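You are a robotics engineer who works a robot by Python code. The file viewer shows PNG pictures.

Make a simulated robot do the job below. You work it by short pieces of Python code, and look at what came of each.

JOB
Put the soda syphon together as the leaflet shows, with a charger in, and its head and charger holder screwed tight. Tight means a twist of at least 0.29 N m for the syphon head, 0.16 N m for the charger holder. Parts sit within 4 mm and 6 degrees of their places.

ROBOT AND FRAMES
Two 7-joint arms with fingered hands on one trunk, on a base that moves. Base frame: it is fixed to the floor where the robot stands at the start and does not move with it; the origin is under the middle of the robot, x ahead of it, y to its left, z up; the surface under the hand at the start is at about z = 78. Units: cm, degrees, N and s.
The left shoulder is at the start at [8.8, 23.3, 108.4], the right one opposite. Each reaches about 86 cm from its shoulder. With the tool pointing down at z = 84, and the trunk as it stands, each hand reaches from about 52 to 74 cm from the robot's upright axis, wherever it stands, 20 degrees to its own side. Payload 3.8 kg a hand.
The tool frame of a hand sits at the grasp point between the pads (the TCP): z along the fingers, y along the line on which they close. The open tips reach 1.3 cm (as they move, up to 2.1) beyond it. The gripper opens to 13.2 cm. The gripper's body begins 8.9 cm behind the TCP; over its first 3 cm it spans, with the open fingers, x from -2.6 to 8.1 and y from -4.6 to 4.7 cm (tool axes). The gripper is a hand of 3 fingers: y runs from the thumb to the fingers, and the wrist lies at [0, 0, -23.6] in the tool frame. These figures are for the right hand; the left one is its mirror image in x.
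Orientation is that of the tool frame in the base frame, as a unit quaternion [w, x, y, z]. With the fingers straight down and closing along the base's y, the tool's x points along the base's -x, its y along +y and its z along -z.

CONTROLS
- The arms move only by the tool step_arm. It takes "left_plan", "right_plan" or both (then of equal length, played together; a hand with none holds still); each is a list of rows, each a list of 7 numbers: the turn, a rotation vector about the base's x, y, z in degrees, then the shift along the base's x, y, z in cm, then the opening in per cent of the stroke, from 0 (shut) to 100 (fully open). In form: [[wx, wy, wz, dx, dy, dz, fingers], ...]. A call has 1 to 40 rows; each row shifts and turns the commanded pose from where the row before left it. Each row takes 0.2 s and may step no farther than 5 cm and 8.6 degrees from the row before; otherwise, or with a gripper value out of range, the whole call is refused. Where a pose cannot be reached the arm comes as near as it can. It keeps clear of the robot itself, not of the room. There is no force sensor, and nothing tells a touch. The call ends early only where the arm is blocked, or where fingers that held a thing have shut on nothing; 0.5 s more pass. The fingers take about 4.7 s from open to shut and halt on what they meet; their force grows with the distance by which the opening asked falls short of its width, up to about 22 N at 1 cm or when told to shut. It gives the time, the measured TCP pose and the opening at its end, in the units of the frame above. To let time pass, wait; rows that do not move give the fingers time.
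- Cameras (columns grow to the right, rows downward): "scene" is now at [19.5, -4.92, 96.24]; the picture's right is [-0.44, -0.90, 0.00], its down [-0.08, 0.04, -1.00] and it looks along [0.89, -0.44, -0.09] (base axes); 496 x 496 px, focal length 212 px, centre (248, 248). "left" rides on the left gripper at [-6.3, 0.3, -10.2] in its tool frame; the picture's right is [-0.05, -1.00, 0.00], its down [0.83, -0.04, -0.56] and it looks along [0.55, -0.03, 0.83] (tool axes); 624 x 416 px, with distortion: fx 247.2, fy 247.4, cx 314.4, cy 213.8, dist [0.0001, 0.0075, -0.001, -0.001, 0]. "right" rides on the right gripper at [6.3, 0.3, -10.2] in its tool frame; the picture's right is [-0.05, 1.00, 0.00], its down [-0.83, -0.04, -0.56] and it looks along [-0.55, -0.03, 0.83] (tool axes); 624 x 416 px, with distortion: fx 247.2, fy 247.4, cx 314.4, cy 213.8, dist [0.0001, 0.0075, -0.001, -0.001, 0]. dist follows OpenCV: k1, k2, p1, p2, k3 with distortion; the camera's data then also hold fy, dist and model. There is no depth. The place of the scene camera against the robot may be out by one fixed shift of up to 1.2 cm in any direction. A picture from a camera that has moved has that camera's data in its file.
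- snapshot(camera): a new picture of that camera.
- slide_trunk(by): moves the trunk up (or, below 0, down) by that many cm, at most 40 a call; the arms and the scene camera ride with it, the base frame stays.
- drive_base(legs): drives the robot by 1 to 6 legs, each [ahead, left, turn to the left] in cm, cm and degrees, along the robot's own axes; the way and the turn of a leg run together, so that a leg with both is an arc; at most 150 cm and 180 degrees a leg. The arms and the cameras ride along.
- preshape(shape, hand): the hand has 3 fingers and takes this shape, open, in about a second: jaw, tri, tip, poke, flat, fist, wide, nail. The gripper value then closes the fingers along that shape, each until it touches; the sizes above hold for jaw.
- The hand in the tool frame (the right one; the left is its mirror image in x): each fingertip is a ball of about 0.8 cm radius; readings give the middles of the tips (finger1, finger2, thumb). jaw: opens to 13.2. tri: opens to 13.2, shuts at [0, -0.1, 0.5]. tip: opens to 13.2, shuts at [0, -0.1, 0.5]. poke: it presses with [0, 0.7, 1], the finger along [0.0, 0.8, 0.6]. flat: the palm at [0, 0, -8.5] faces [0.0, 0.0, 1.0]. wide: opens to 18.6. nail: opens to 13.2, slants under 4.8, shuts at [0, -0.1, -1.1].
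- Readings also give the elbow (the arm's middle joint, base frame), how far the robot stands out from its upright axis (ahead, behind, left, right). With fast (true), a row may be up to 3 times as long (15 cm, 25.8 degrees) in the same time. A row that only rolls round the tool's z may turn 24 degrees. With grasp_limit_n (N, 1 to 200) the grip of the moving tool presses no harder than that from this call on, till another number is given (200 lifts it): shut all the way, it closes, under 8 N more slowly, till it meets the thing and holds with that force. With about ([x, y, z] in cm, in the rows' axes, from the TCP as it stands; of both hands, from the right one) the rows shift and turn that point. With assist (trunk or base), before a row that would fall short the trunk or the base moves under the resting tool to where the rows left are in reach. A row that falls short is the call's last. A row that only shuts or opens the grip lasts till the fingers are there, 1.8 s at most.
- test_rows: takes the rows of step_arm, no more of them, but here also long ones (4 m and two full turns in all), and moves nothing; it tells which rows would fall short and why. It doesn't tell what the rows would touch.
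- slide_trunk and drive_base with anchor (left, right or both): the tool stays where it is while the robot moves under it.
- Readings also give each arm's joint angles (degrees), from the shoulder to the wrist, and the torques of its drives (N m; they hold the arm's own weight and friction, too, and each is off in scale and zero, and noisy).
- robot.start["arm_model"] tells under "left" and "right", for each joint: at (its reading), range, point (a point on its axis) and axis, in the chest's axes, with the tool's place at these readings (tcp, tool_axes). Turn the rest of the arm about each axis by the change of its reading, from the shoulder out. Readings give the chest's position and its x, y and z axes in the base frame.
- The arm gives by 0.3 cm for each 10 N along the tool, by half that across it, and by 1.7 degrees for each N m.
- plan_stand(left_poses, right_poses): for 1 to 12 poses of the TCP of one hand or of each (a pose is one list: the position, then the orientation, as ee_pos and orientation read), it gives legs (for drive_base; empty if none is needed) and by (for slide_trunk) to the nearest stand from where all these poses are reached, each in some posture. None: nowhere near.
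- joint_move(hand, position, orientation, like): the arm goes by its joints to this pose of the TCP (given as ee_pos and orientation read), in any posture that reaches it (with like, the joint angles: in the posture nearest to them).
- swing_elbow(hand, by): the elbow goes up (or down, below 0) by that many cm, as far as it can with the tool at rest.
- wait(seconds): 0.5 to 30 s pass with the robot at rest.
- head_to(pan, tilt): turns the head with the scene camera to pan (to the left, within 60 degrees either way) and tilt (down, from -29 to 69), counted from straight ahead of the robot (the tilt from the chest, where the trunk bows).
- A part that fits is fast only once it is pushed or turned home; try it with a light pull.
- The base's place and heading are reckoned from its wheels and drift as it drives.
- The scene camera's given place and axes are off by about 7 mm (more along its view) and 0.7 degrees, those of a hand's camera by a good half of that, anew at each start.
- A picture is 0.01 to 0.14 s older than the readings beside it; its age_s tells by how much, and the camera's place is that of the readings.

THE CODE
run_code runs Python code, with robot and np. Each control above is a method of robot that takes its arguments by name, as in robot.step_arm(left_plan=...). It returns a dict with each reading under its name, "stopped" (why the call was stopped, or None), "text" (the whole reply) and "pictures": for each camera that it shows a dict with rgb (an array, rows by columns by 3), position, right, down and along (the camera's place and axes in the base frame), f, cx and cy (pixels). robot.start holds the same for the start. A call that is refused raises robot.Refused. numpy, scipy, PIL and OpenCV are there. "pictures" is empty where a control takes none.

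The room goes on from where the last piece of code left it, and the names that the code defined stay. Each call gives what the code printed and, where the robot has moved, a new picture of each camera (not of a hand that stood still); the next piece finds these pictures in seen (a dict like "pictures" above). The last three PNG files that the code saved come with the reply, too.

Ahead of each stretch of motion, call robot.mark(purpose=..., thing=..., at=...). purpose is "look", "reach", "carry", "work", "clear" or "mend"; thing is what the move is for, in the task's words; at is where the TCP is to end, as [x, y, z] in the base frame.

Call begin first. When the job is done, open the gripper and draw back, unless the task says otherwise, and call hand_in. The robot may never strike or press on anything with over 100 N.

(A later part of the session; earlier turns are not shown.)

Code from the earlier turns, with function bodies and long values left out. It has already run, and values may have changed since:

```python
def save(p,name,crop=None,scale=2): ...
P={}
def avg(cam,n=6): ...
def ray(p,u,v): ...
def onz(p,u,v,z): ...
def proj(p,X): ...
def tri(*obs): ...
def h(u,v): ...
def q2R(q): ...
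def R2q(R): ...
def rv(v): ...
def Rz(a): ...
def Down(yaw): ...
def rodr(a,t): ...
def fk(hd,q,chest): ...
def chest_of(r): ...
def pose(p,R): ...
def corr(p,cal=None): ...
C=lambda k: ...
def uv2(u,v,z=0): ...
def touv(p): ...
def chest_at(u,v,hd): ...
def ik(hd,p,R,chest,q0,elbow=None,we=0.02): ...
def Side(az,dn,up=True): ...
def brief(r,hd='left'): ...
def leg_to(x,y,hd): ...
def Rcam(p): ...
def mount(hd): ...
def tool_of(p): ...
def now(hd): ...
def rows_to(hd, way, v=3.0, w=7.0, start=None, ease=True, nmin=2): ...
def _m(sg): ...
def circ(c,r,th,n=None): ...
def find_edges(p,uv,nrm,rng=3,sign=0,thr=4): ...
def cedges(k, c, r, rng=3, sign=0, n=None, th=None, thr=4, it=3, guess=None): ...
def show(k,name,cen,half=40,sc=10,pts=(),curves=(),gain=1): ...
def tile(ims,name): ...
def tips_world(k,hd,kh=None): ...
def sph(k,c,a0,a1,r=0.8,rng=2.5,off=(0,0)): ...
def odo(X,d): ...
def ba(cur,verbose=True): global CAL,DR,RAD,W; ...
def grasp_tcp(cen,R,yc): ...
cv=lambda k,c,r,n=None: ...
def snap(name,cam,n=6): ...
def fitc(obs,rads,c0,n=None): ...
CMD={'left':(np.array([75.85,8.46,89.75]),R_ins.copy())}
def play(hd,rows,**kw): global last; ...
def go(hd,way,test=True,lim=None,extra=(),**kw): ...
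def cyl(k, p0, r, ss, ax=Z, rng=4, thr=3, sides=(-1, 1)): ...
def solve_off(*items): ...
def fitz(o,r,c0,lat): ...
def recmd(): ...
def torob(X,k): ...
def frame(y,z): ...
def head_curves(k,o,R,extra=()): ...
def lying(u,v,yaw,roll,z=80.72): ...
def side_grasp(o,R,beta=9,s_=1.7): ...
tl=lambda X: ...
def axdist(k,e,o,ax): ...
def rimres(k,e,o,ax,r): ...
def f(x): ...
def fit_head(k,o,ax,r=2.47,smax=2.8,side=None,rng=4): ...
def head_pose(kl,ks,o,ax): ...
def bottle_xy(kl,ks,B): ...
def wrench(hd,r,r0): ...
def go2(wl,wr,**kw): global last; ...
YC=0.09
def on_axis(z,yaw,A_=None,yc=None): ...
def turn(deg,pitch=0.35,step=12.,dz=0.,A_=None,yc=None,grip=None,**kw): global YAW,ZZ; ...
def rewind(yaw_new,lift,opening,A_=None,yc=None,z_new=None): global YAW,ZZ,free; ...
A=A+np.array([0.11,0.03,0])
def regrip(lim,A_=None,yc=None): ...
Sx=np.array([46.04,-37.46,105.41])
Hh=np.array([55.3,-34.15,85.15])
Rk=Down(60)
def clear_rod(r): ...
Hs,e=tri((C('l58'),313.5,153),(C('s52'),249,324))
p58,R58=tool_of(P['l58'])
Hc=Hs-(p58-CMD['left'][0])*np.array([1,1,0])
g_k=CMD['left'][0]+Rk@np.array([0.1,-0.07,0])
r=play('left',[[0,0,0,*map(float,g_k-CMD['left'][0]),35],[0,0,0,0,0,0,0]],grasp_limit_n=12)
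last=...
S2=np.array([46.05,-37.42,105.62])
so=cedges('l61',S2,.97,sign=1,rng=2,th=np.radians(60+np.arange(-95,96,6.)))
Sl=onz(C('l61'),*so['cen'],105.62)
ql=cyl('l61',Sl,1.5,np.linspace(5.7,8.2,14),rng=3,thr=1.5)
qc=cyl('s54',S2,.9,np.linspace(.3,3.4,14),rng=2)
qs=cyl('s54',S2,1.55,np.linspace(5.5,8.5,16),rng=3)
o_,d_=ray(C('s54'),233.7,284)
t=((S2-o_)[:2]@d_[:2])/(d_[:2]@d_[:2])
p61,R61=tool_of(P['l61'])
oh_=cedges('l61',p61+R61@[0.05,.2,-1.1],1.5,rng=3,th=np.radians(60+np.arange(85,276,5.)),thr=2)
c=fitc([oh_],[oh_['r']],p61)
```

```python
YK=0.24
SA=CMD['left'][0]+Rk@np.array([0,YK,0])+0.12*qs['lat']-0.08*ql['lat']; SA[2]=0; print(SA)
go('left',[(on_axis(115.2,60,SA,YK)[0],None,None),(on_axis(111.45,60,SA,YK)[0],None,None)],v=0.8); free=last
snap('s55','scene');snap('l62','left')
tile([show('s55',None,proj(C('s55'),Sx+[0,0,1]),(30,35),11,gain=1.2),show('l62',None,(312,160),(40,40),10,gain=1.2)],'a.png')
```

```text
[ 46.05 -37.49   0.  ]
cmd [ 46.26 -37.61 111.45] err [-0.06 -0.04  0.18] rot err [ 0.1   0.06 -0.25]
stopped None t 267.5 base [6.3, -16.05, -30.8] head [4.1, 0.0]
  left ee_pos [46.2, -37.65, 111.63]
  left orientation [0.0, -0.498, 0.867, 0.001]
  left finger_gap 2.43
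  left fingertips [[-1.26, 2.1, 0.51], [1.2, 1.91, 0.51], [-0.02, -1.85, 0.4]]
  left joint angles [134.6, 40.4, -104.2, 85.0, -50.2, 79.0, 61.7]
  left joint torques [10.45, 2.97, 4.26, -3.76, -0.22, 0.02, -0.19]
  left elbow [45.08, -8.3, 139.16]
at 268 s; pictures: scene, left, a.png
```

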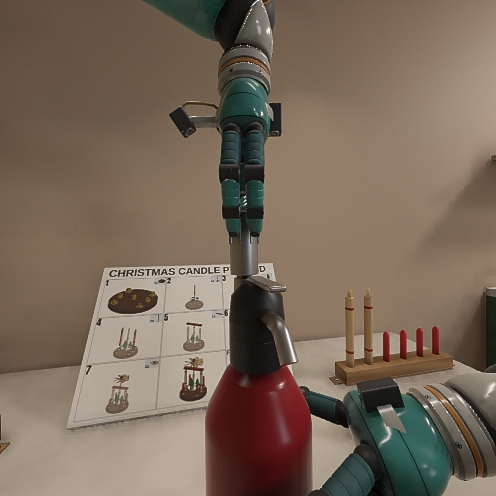

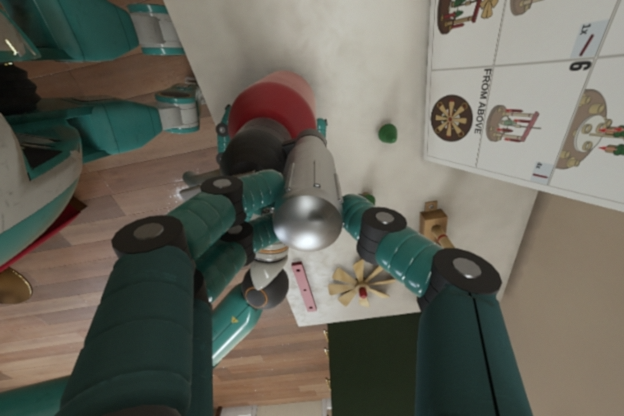

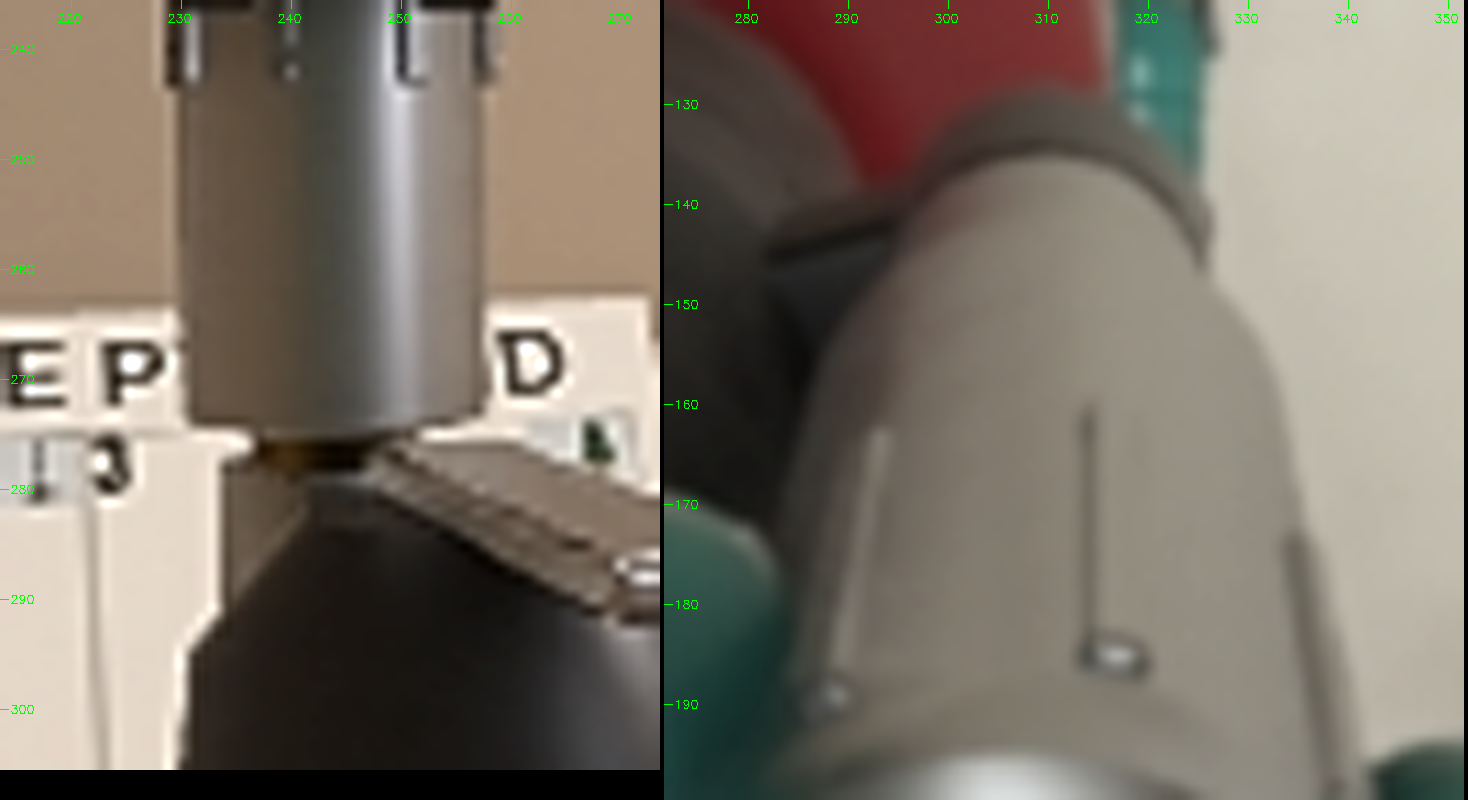

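```python
for z in [110.6,110.25,109.95,109.65,109.35]:
    play('left',rows_to('left',[(on_axis(z,60,SA,YK)[0],None,None)],start=CMD['left'],v=0.25,ease=False))
    w=wrench('left',last,free); print(z,w,last['left_joint torques'])
    if w[2]<-2.5 or last['stopped']: break
ZZ=z;YAW=60.
snap('s56','scene');snap('l63','left')
tile([show('s56',None,proj(C('s56'),Sx+[0,0,1]),(30,35),11,gain=1.2),show('l63',None,(312,190),(45,65),6,gain=1.2)],'a.png')
```

```text
cmd [ 46.26 -37.61 110.6 ] err [-0.13 -0.14  0.29] rot err [ 0.1   0.06 -0.25]
110.6 [ 0.52  0.6   0.02 -0.14  0.11  0.  ] [10.21, 3.5, 4.21, -3.77, -0.23, 0.02, -0.19]
cmd [ 46.26 -37.61 110.25] err [-0.17 -0.    0.24] rot err [ 0.1   0.06 -0.25]
110.25 [-0.2  -0.01 -0.25  0.01 -0.07  0.02] [10.37, 2.85, 4.27, -3.63, -0.24, 0.03, -0.17]
cmd [ 46.26 -37.61 109.95] err [ 0.04 -0.08  0.26] rot err [ 0.1   0.06 -0.25]
109.95 [-0.35  0.87  1.15  0.16  0.1  -0.04] [10.62, 2.96, 4.38, -3.91, -0.03, 0.38, -0.23]
cmd [ 46.26 -37.61 109.65] err [-0.11 -0.05  0.48] rot err [ 0.1   0.06 -0.25]
109.65 [-0.18  0.96 -3.29  0.02  0.05 -0.03] [8.82, 2.31, 3.31, -2.96, -0.12, 0.27, -0.22]
at 271 s; pictures: scene, left, a.png
```

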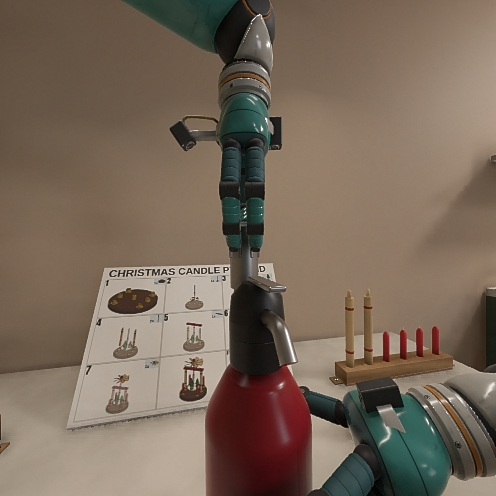

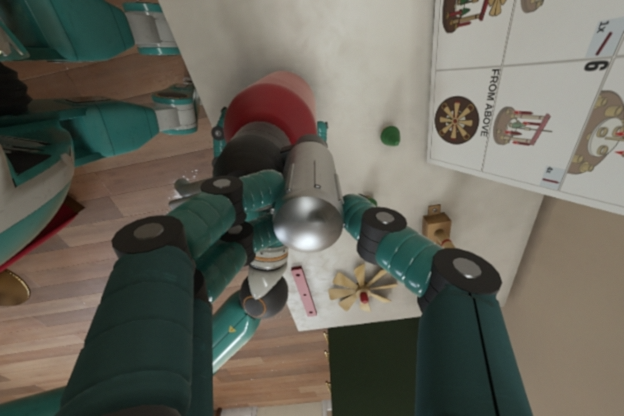

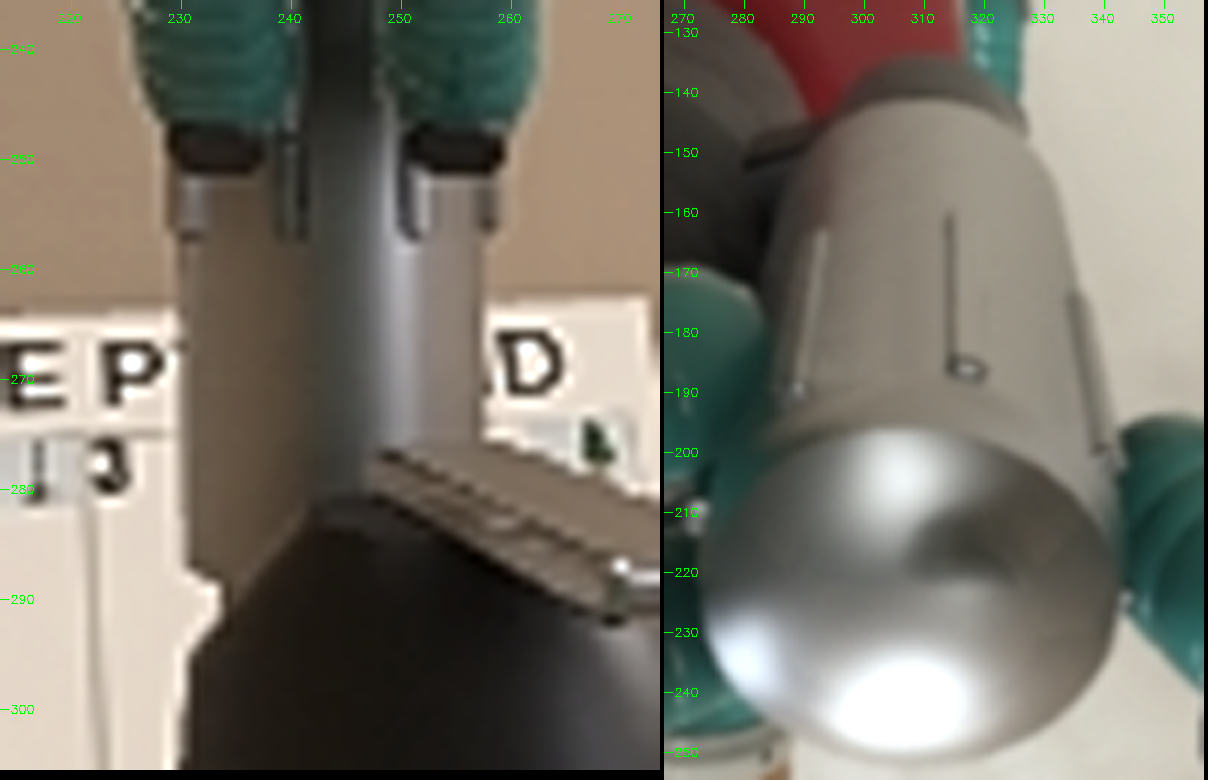

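```python
robot.mark(purpose='work',thing='charger holder',at=[46.1,-37.5,109])
K=dict(A_=SA,yc=YK)
for d in [-120,-120]:
    r=turn(d,pitch=0.25,**K)
    if r['stopped'] or r['left_joint torques'][6]<-0.42: break
snap('s57','scene');snap('l64','left')
tile([show('s57',None,proj(C('s56'),Sx+[0,0,1]),(30,35),11,gain=1.2),show('l64',None,(312,190),(45,65),6,gain=1.2)],'a.png')
```

```text
cmd [ 45.84 -37.61 109.57] err [-0.09 -0.02  0.47] rot err [ 0.18 -0.37  0.16]
yaw -60.0 j7 -49.6 tq [9.28, 2.69, 4.48, -1.39, -0.34, -0.37, -0.29] F [-2.04  1.22 -3.35] gap 2.41 R tq [0.43, -0.14, 0.01]
cmd [ 46.05 -37.25 109.48] err [0.11 0.02 0.46] rot err [-0.   -0.11  0.11]
yaw -180.0 j7 -166.7 tq [8.88, 0.94, 4.27, 0.77, 0.64, -0.1, -0.31] F [-7.4   3.72 -4.85] gap 2.42 R tq [0.55, -0.65, 0.03]
at 276 s; pictures: scene, left, a.png
```

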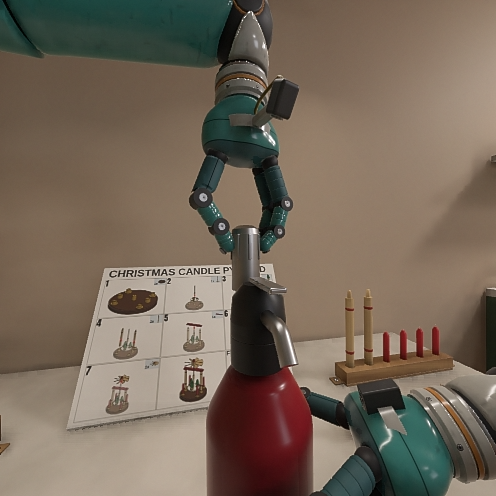

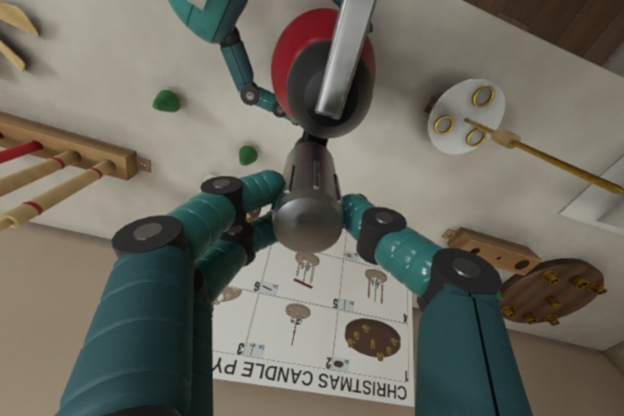

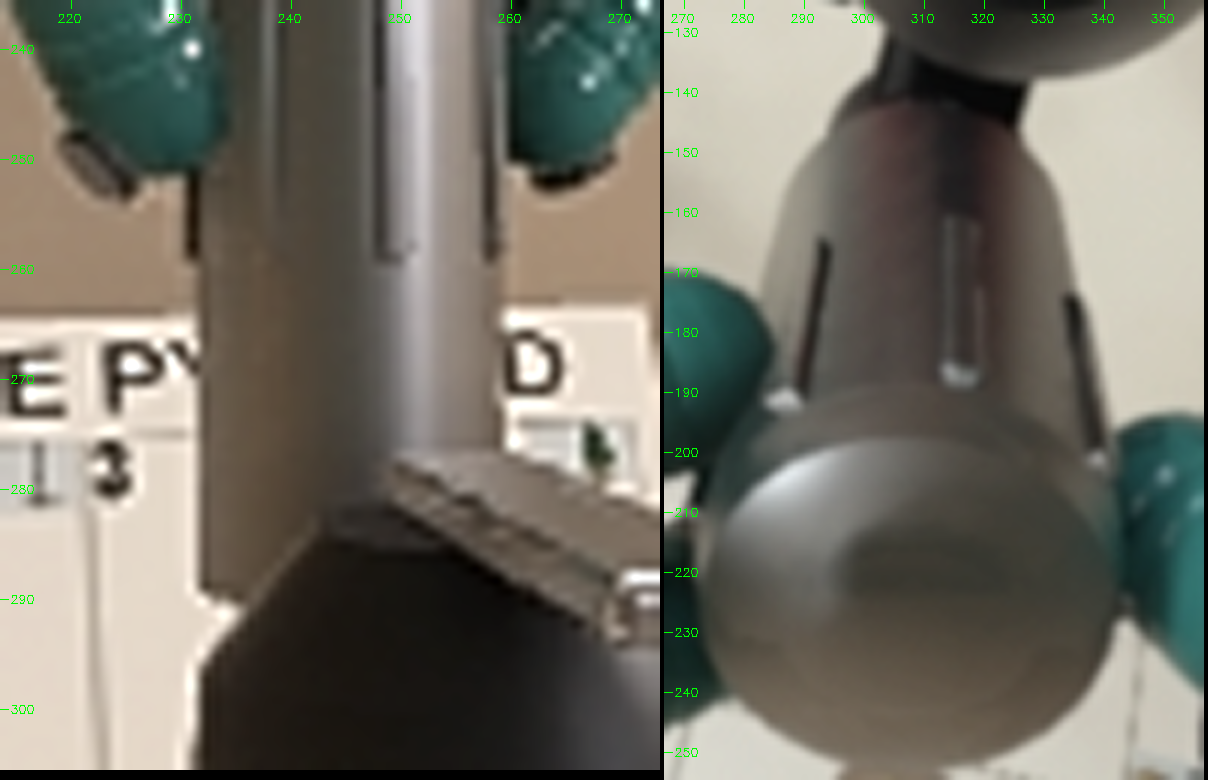

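```python
XC=-0.12; YK=0.21; SA=SA+np.array([0.085,0.09,0])
def on_axis(z,yaw,A_=None,yc=None):
    R=Down(yaw); return np.r_[(A if A_ is None else A_)[:2],z]-R@np.array([XC,YC if yc is None else yc,0]),R
K=dict(A_=SA,yc=YK)
r=rewind(150,0,35,**K)
snap('s58','scene');snap('l65','left')
regrip(14,**K); snap('l66','left'); print(wrench('left',last,free))
for d in [-110,-110,-110]:
    r=turn(d,pitch=0.2,**K)
    if r['stopped'] or r['left_joint torques'][6]<-0.40: break
snap('s59','scene');snap('l67','left')
c_=proj(C('s56'),Sx+[0,0,2])
tile([show('s58',None,c_,(25,45),7,gain=1.2),show('s59',None,c_,(25,45),7,gain=1.2)]+[show(k,None,(312,190),(42,65),4,gain=1.2) for k in ['l65','l66','l67']],'a.png')
```

```text
cmd [ 46.05 -37.25 109.48] err [-0.17 -0.08  0.24] rot err [ 0.11  0.   -0.11]
cmd [ 46.34 -37.28 109.48] err [-0.17 -0.11  0.18] rot err [ 0.08 -0.14 -0.02]
stopped None t 281.2 base [6.3, -16.05, -30.8] head [4.1, 0.0]
  left ee_pos [46.17, -37.39, 109.66]
  left orientation [-0.001, 0.966, -0.259, 0.001]
  left finger_gap 4.65
  left fingertips [[-1.16, 3.01, 0.49], [1.25, 2.99, 0.54], [0.02, -3.19, 0.44]]
  left joint angles [143.9, 35.8, -122.6, 87.1, -36.4, 67.2, 142.9]
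  left joint torques [9.38, 3.05, 2.77, -5.45, -0.1, 0.02, -0.16]
  left elbow [40.67, -9.5, 142.81]
cmd [ 46.34 -37.28 109.48] err [-0.01 -0.05  0.16] rot err [ 0.11 -0.03 -0.13]
gap 2.41 [[-1.23, 2.08, 0.48], [1.18, 2.0, 0.44], [-0.01, -1.83, 0.37]] [10.17, 3.88, 2.88, -5.1, -0.29, 0.14, -0.22]
[-0.11  1.63  1.49 -0.24 -0.18 -0.06]
cmd [ 46.18 -37.64 109.42] err [-0.12 -0.07  0.29] rot err [-0.04  0.11  0.09]
yaw 40 j7 44.6 tq [10.3, 2.61, 4.8, -3.34, 0.0, 0.05, -0.25] F [-4.26  1.36  1.51] gap 2.44 R tq [0.56, 0.0, 0.08]
cmd [ 45.89 -37.36 109.36] err [ 0.03 -0.09  0.17] rot err [-0.    0.   -0.05]
yaw -70 j7 -59.0 tq [11.8, 3.29, 5.73, -2.56, -0.16, 0.46, -0.19] F [-5.16  3.75  5.26] gap 2.44 R tq [0.42, 0.06, 0.12]
cmd [ 46.25 -37.19 109.3 ] err [-0.07 -0.04  0.12] rot err [-0.   -0.11  0.11]
yaw -180 j7 -166.4 tq [11.05, 3.19, 5.31, -1.18, -0.26, 0.18, -0.31] F [-5.45  4.5   3.09] gap 2.44 R tq [0.58, 0.12, 0.06]
at 292 s; pictures: scene, left, a.png
```

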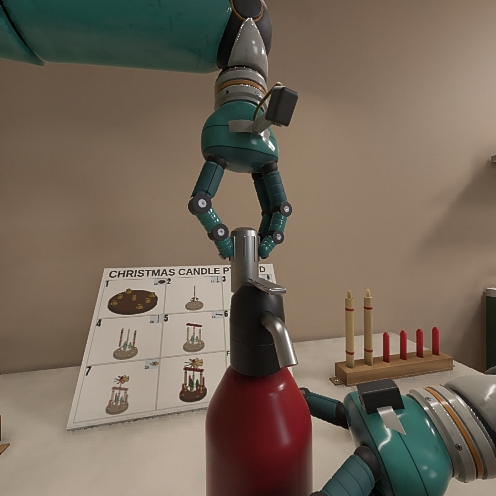

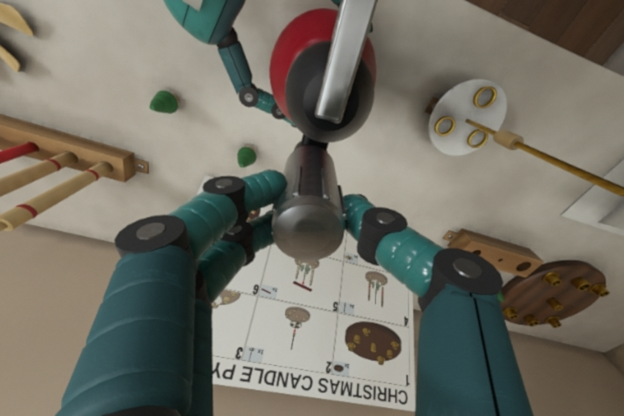

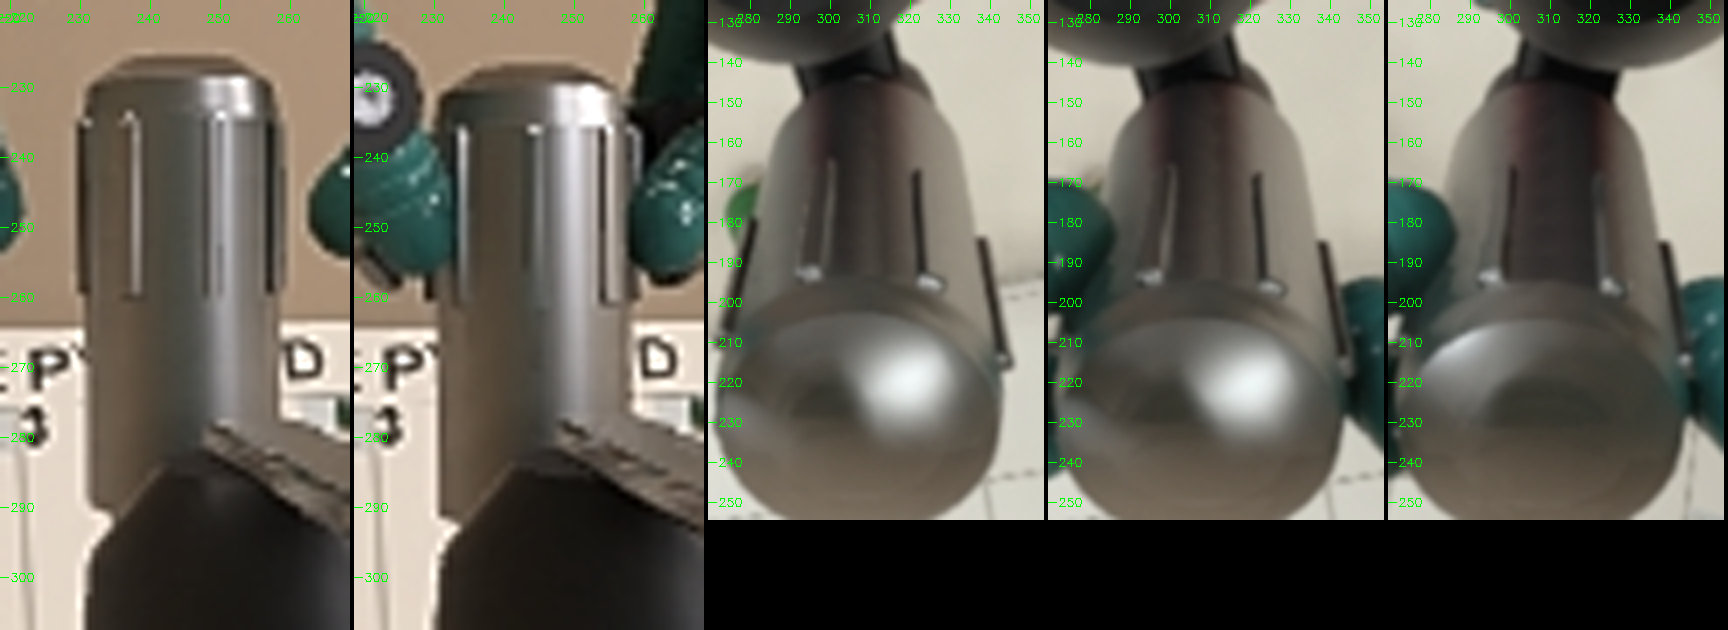

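```python
def stroke(chunks,thr=-0.39):
    r=rewind(150,0,35,**K)
    if r['stopped']: return True
    regrip(14,**K); snap('lA','left',3)
    for d in chunks:
        r=turn(d,pitch=0.22,**K)
        if r['stopped'] or r['left_joint torques'][6]<thr: return True
    return False
done=stroke([-110,-110,-110]); print(done)
snap('s60','scene');snap('l68','left')
tile([show('s59',None,c_,(25,45),7,gain=1.2),show('s60',None,c_,(25,45),7,gain=1.2)]+[show(k,None,(312,190),(42,65),4,gain=1.2) for k in ['lA','l68']],'a.png')
```

```text
cmd [ 46.25 -37.19 109.3 ] err [-0.07 -0.05  0.11] rot err [ 0.11 -0.11  0.  ]
cmd [ 46.34 -37.28 109.3 ] err [0.11 0.03 0.15] rot err [-0.03 -0.11  0.2 ]
stopped None t 296.6 base [6.3, -16.05, -30.8] head [4.1, 0.0]
  left ee_pos [46.45, -37.25, 109.45]
  left orientation [0.0, 0.966, -0.257, 0.001]
  left finger_gap 4.61
  left fingertips [[-1.17, 3.13, 0.51], [1.15, 3.11, 0.48], [0.05, -3.22, 0.42]]
  left joint angles [143.2, 36.3, -121.5, 87.3, -37.7, 67.4, 144.1]
  left joint torques [10.14, 3.13, 3.09, -5.26, -0.18, 0.15, -0.28]
  left elbow [41.45, -9.36, 142.17]
cmd [ 46.34 -37.28 109.3 ] err [0.09 0.02 0.14] rot err [-0.03 -0.11 -0.02]
gap 2.26 [[-1.15, 2.07, 0.47], [1.18, 1.88, 0.49], [0.04, -1.94, 0.43]] [10.14, 3.59, 3.12, -4.89, -0.22, 0.03, -0.22]
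cmd [ 46.18 -37.64 109.23] err [-0.1   0.09  0.04] rot err [ 0.11  0.04 -0.12]
yaw 40 j7 45.1 tq [10.28, 3.28, 4.79, -3.16, -0.08, 0.39, -0.26] F [-3.56  2.59  1.04] gap 2.3 R tq [0.56, -0.15, 0.03]
cmd [ 45.89 -37.36 109.17] err [-0.09 -0.01  0.27] rot err [ 0.03 -0.16  0.04]
yaw -70 j7 -58.7 tq [10.67, 2.56, 5.85, -2.06, 0.06, 0.15, -0.27] F [-5.75  2.71  1.93] gap 2.3 R tq [0.45, -0.22, 0.08]
cmd [ 46.25 -37.19 109.1 ] err [-0.06 -0.04  0.12] rot err [-0.11  0.11 -0.23]
yaw -180 j7 -166.8 tq [10.65, 3.23, 5.69, -0.26, 0.04, 0.19, -0.3] F [-6.8   5.79  1.53] gap 2.3 R tq [0.51, -0.03, 0.09]
False
at 307 s; pictures: scene, a.png
```

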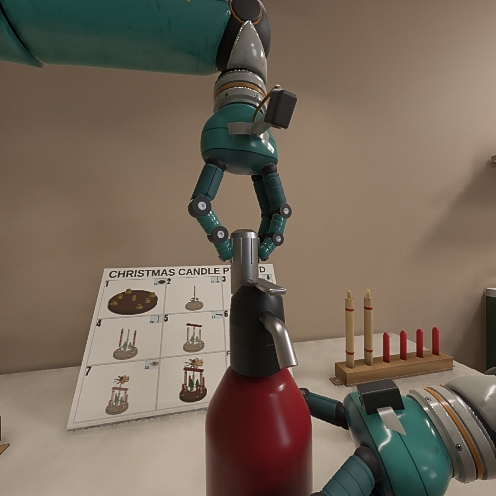

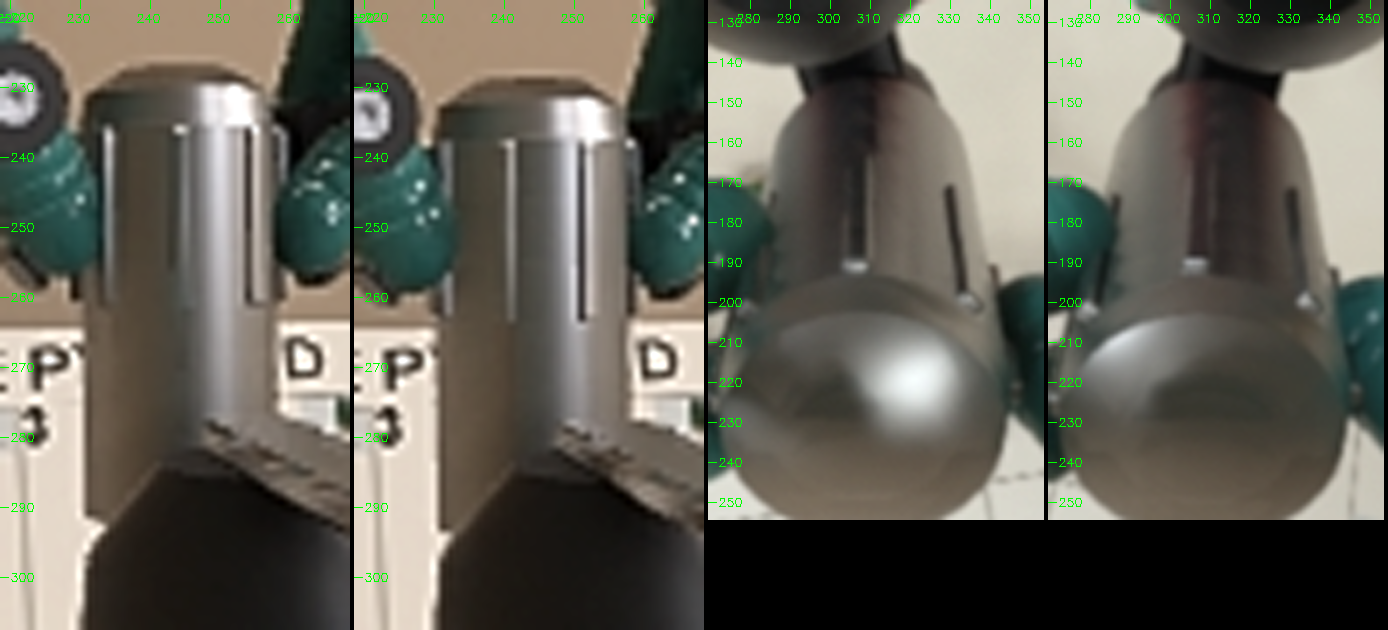

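```python
done=stroke([-80,-70,-45,-45,-45,-45]); print(done)
snap('s61','scene');snap('l69','left')
tile([show('s60',None,c_,(25,45),7,gain=1.2),show('s61',None,c_,(25,45),7,gain=1.2)]+[show(k,None,(312,190),(42,65),4,gain=1.2) for k in ['lA','l69']],'a.png')
```

```text
cmd [ 46.25 -37.19 109.1 ] err [-0.08 -0.01  0.12] rot err [-0.11  0.11 -0.23]
cmd [ 46.34 -37.28 109.1 ] err [-0.07  0.1   0.17] rot err [-0.03 -0.11  0.23]
stopped None t 311.7 base [6.3, -16.05, -30.8] head [4.1, 0.0]
  left ee_pos [46.27, -37.18, 109.27]
  left orientation [0.0, 0.967, -0.257, 0.001]
  left finger_gap 4.58
  left fingertips [[-1.22, 3.11, 0.49], [1.11, 3.1, 0.5], [0.0, -3.21, 0.48]]
  left joint angles [143.3, 36.5, -121.5, 87.9, -37.9, 67.0, 144.3]
  left joint torques [10.18, 3.0, 2.85, -5.4, -0.1, 0.0, -0.2]
  left elbow [41.68, -9.32, 141.94]
cmd [ 46.34 -37.28 109.1 ] err [-0.08  0.08  0.19] rot err [-0.03 -0.11 -0.13]
gap 2.46 [[-1.24, 2.08, 0.48], [1.17, 1.98, 0.52], [0.0, -2.05, 0.43]] [10.0, 3.41, 3.15, -5.14, -0.18, -0.05, -0.23]
cmd [ 46.29 -37.58 109.05] err [ 0.03 -0.08  0.12] rot err [ 0.03  0.16 -0.36]
yaw 70 j7 72.4 tq [10.05, 2.58, 4.46, -3.57, 0.07, 0.35, -0.3] F [-3.55  1.91  0.62] gap 2.42 R tq [0.52, -0.17, 0.06]
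cmd [ 46.01 -37.61 109.01] err [-0.06 -0.01  0.04] rot err [0.11 0.   0.11]
yaw 0 j7 7.9 tq [10.21, 3.23, 5.14, -1.55, 0.08, 0.34, -0.28] F [-5.56  4.93  0.89] gap 2.42 R tq [0.43, -0.16, 0.09]
cmd [ 45.9  -37.46 108.98] err [0.04 0.01 0.04] rot err [-0.04 -0.11 -0.28]
yaw -45 j7 -35.0 tq [10.96, 3.15, 4.99, -2.71, -0.24, 0.53, -0.18] F [-4.15  3.79  2.61] gap 2.41 R tq [0.52, -0.03, 0.11]
cmd [ 45.92 -37.28 108.95] err [0.09 0.1  0.08] rot err [-0.24 -0.08 -0.32]
yaw -90 j7 -78.2 tq [11.09, 4.11, 5.81, -1.69, -0.4, 0.47, -0.28] F [-4.24  5.73  3.64] gap 2.41 R tq [0.38, -0.09, 0.11]
cmd [ 46.07 -37.16 108.92] err [-0.11 -0.17 -0.  ] rot err [-0.06 -0.15 -0.33]
yaw -135 j7 -122.1 tq [10.81, 3.05, 5.73, -1.79, -0.31, 0.25, -0.3] F [-4.68  4.1   2.74] gap 2.41 R tq [0.53, -0.02, 0.03]
cmd [ 46.25 -37.19 108.9 ] err [-0.05 -0.02  0.14] rot err [-0.11  0.11  0.11]
yaw -180 j7 -166.3 tq [11.76, 2.96, 6.39, -1.15, -0.25, 0.06, -0.25] F [-5.96  4.12  4.21] gap 2.41 R tq [0.48, -0.05, 0.12]
False
at 324 s; pictures: scene, a.png
```

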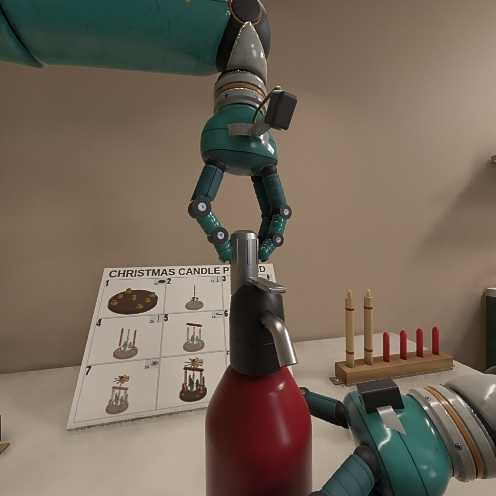

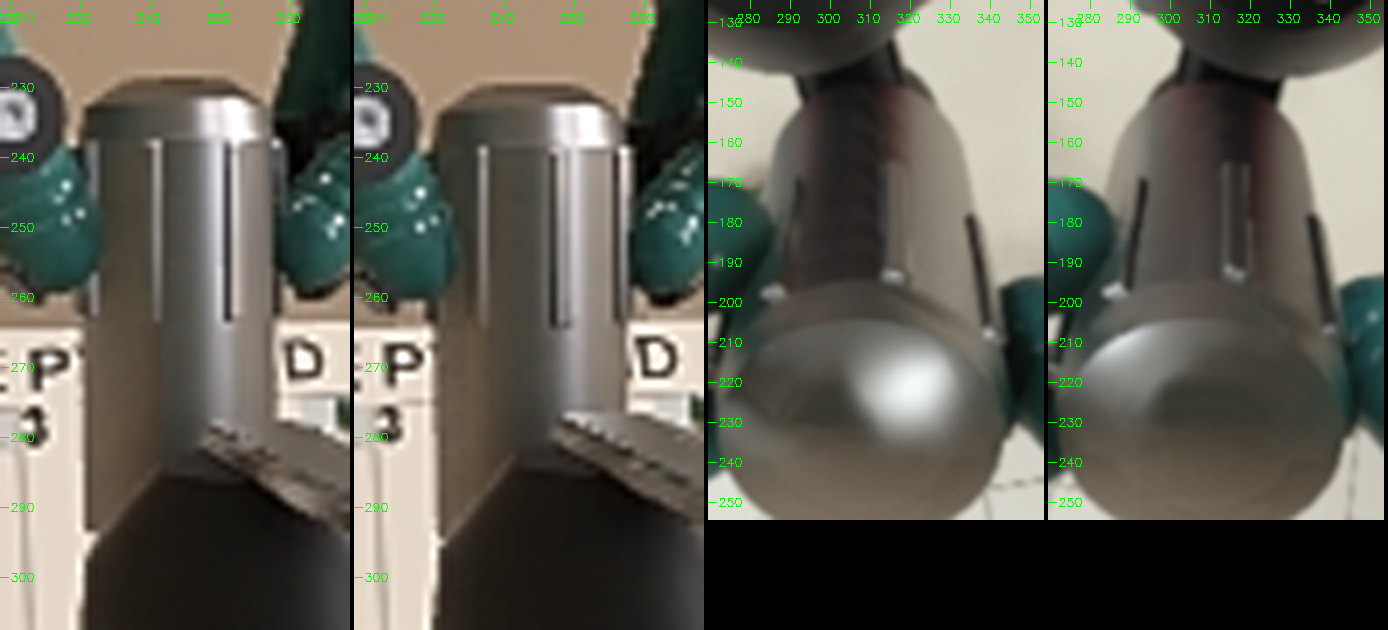

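```python
done=stroke([-70,-65,-65,-65,-65]); print(done)
snap('s62','scene');snap('l70','left')
tile([show('s61',None,c_,(25,45),7,gain=1.2),show('s62',None,c_,(25,45),7,gain=1.2)]+[show(k,None,(312,190),(42,65),4,gain=1.2) for k in ['lA','l70']],'a.png')
```

```text
cmd [ 46.25 -37.19 108.9 ] err [-0.05 -0.03  0.15] rot err [-0.11  0.11  0.11]
cmd [ 46.34 -37.28 108.9 ] err [0.01 0.07 0.04] rot err [ 0.08 -0.14 -0.02]
stopped None t 329.5 base [6.3, -16.05, -30.8] head [4.1, 0.0]
  left ee_pos [46.35, -37.21, 108.94]
  left orientation [-0.001, 0.966, -0.259, 0.001]
  left finger_gap 4.63
  left fingertips [[-1.19, 3.13, 0.53], [1.21, 3.14, 0.55], [-0.11, -3.29, 0.38]]
  left joint angles [141.8, 37.0, -119.8, 88.0, -39.9, 67.7, 145.4]
  left joint torques [10.12, 3.62, 3.27, -4.48, -0.22, 0.03, -0.27]
  left elbow [42.16, -9.01, 141.81]
cmd [ 46.34 -37.28 108.9 ] err [0.02 0.08 0.04] rot err [ 0.08 -0.14 -0.27]
gap 2.4 [[-1.21, 2.21, 0.43], [1.16, 2.14, 0.49], [-0.04, -1.89, 0.31]] [10.25, 3.2, 3.44, -5.03, -0.16, -0.05, -0.23]
cmd [ 46.32 -37.55 108.85] err [0.01 0.02 0.13] rot err [-0.18 -0.15 -0.14]
yaw 80 j7 82.8 tq [10.25, 3.13, 4.93, -2.61, 0.12, 0.31, -0.26] F [-4.16  1.79  0.79] gap 2.39 R tq [0.41, -0.46, 0.14]
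cmd [ 46.07 -37.63 108.81] err [ 0.04 -0.16  0.1 ] rot err [-0.   -0.   -0.18]
yaw 15 j7 22.1 tq [10.3, 2.94, 4.9, -2.66, -0.21, 0.51, -0.29] F [-3.62  1.95  1.32] gap 2.39 R tq [0.53, -0.03, 0.11]
cmd [ 45.89 -37.44 108.77] err [-0.07  0.    0.02] rot err [-0.1   0.05  0.1 ]
yaw -50 j7 -39.1 tq [10.55, 3.38, 5.31, -1.86, -0.47, 0.45, -0.47] F [-3.53  2.99  1.85] gap 2.39 R tq [0.38, -0.01, 0.09]
True
at 337 s; pictures: scene, left, a.png
```

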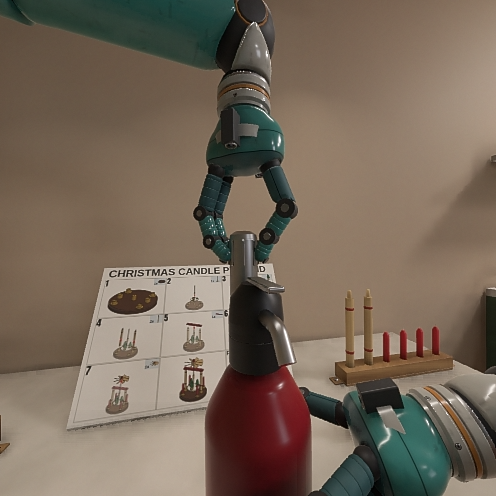

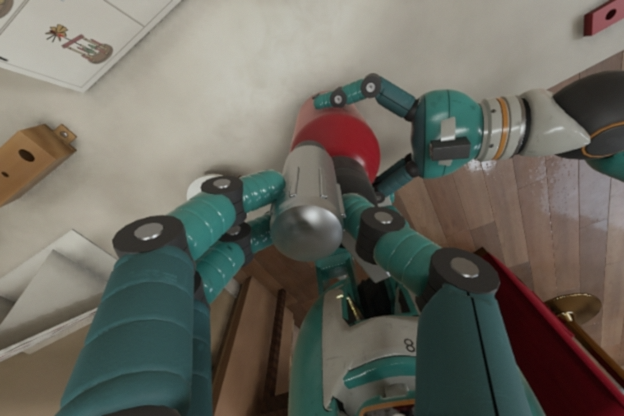

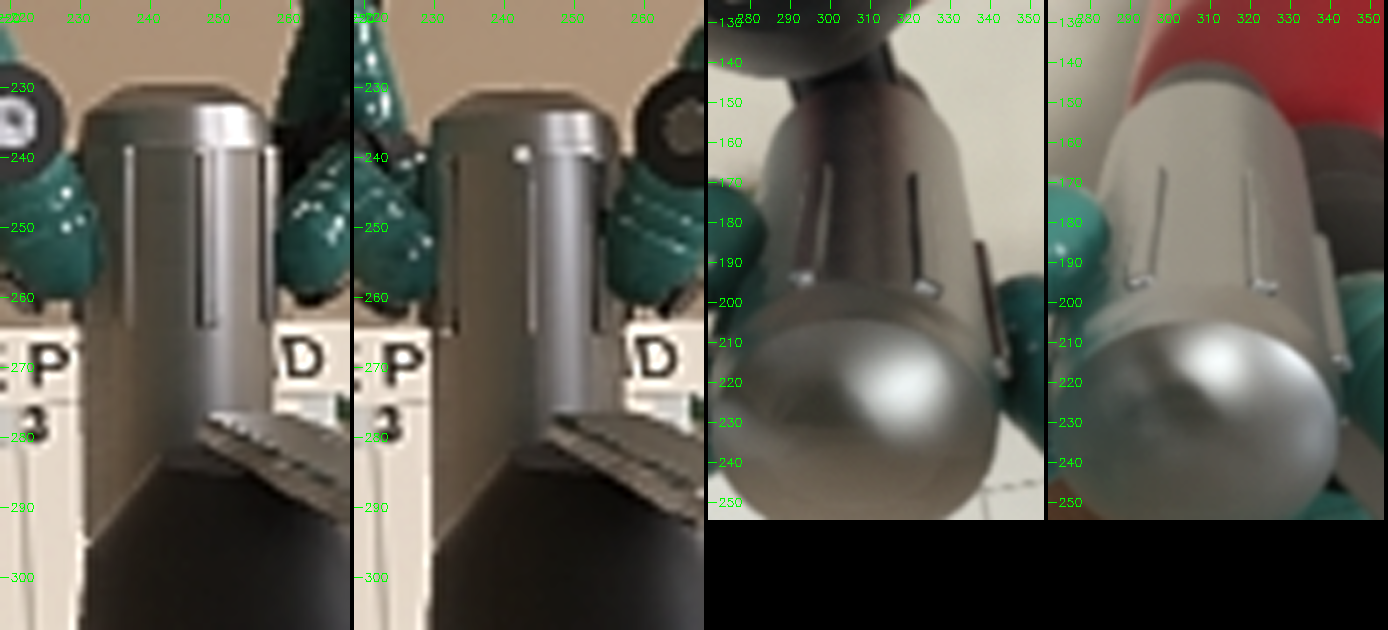

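```python
for i in range(4):
    r=turn(-6,pitch=0.2,step=3,**K)
    if r['stopped'] or r['left_joint torques'][6]<-0.55: break
r=robot.wait(seconds=0.5); last=r; print(r['left_joint torques'])
snap('s63','scene');snap('l71','left')
tile([show('s62',None,c_,(25,45),7,gain=1.2),show('s63',None,c_,(25,45),7,gain=1.2)]+[show(k,None,(312,190),(42,65),4,gain=1.2) for k in ['l70','l71']],'a.png')
```

```text
cmd [ 45.89 -37.42 108.77] err [-0.1  -0.01  0.02] rot err [0.01 0.26 0.31]
yaw -56 j7 -44.8 tq [10.72, 4.02, 5.12, -1.57, -0.52, 0.51, -0.54] F [-3.12  4.16  2.  ] gap 2.39 R tq [0.34, -0.03, 0.06]
cmd [ 45.89 -37.39 108.77] err [-0.06 -0.08  0.13] rot err [-0.04  0.16 -0.16]
yaw -62 j7 -50.9 tq [10.71, 3.32, 5.29, -3.06, -0.79, 0.1, -0.4] F [-1.77  0.38  2.03] gap 2.39 R tq [0.39, 0.48, -0.11]
cmd [ 45.89 -37.36 108.76] err [-0.19  0.1   0.1 ] rot err [0.19 0.28 0.17]
yaw -68 j7 -56.2 tq [10.83, 3.66, 5.72, -2.15, -0.68, -0.17, -0.46] F [-2.71  1.2   1.98] gap 2.32 R tq [0.32, 0.36, -0.07]
cmd [ 45.9  -37.34 108.76] err [0.05 0.01 0.09] rot err [-0.02  0.16  0.01]
yaw -74 j7 -62.5 tq [11.01, 3.11, 5.71, -3.19, -0.85, -0.18, -0.52] F [-1.66 -0.81  2.43] gap 2.37 R tq [0.31, 0.68, -0.12]
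[11.19, 3.41, 5.49, -2.77, -0.75, -0.23, -0.47]
at 341 s; pictures: scene, left, a.png
```

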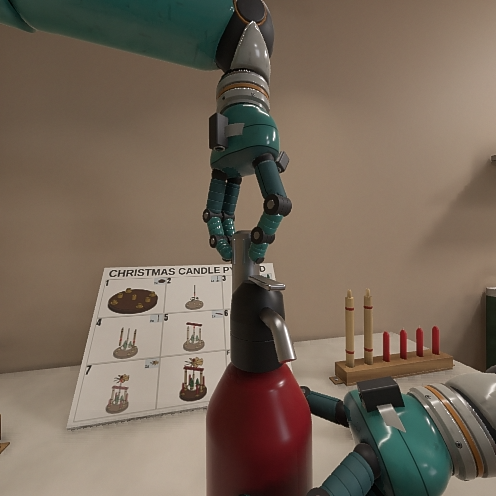

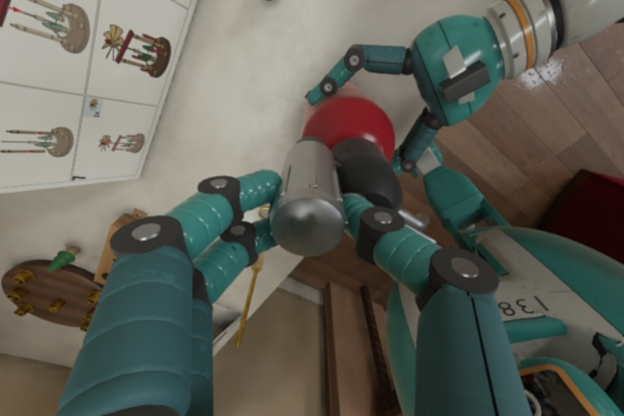

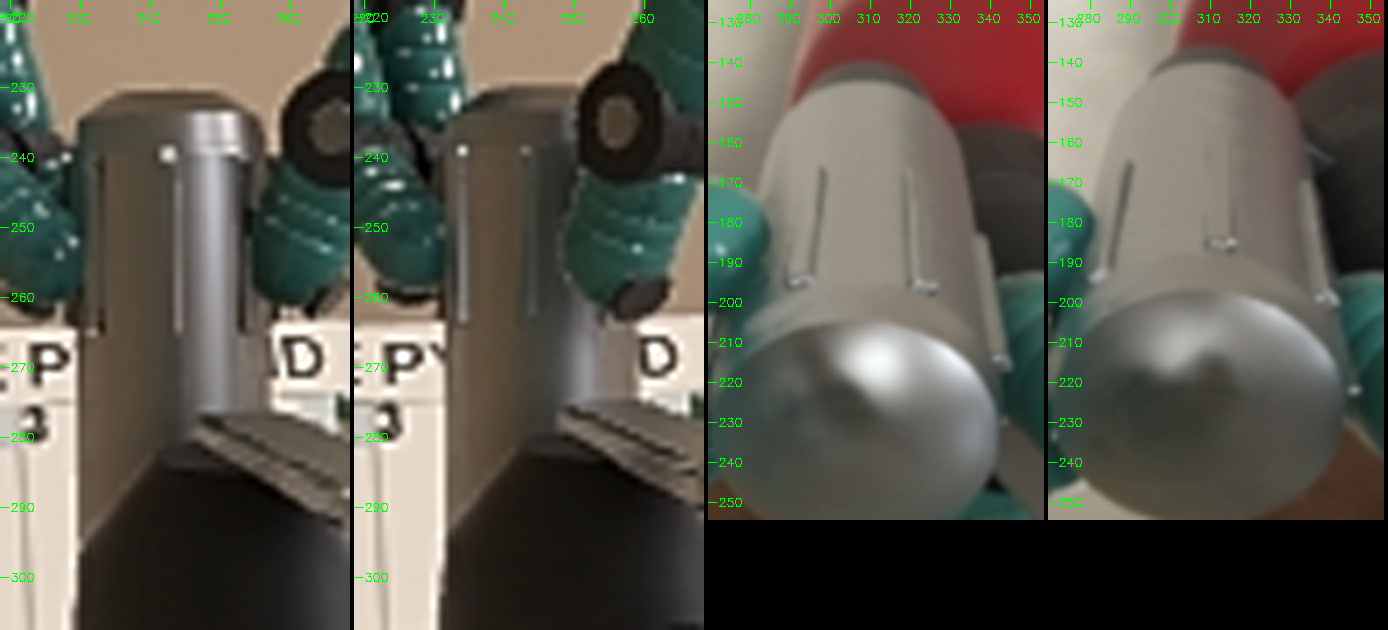

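```python
play('left',[[0,0,0,0,0,0,31]]); print('free',last['left_joint torques']); free=last
snap('s64','scene');snap('l72','left');snap('r8','right')
tile([show('s58',None,(262,310),(50,85),4,gain=1.2),show('s64',None,(262,310),(50,85),4,gain=1.2),show('l72',None,(312,190),(42,65),5,gain=1.2)],'a.png')
tile([show(k,None,(340,290),(90,125),3,gain=1.4) for k in ['r7','r8']],'b.png')
```

```text
cmd [ 45.9  -37.34 108.76] err [-0.07 -0.11 -0.04] rot err [-0.02  0.16 -0.15]
free [11.13, 2.81, 5.34, -1.69, -0.18, 0.06, -0.19]
at 342 s; pictures: scene, left, a.png, b.png
```

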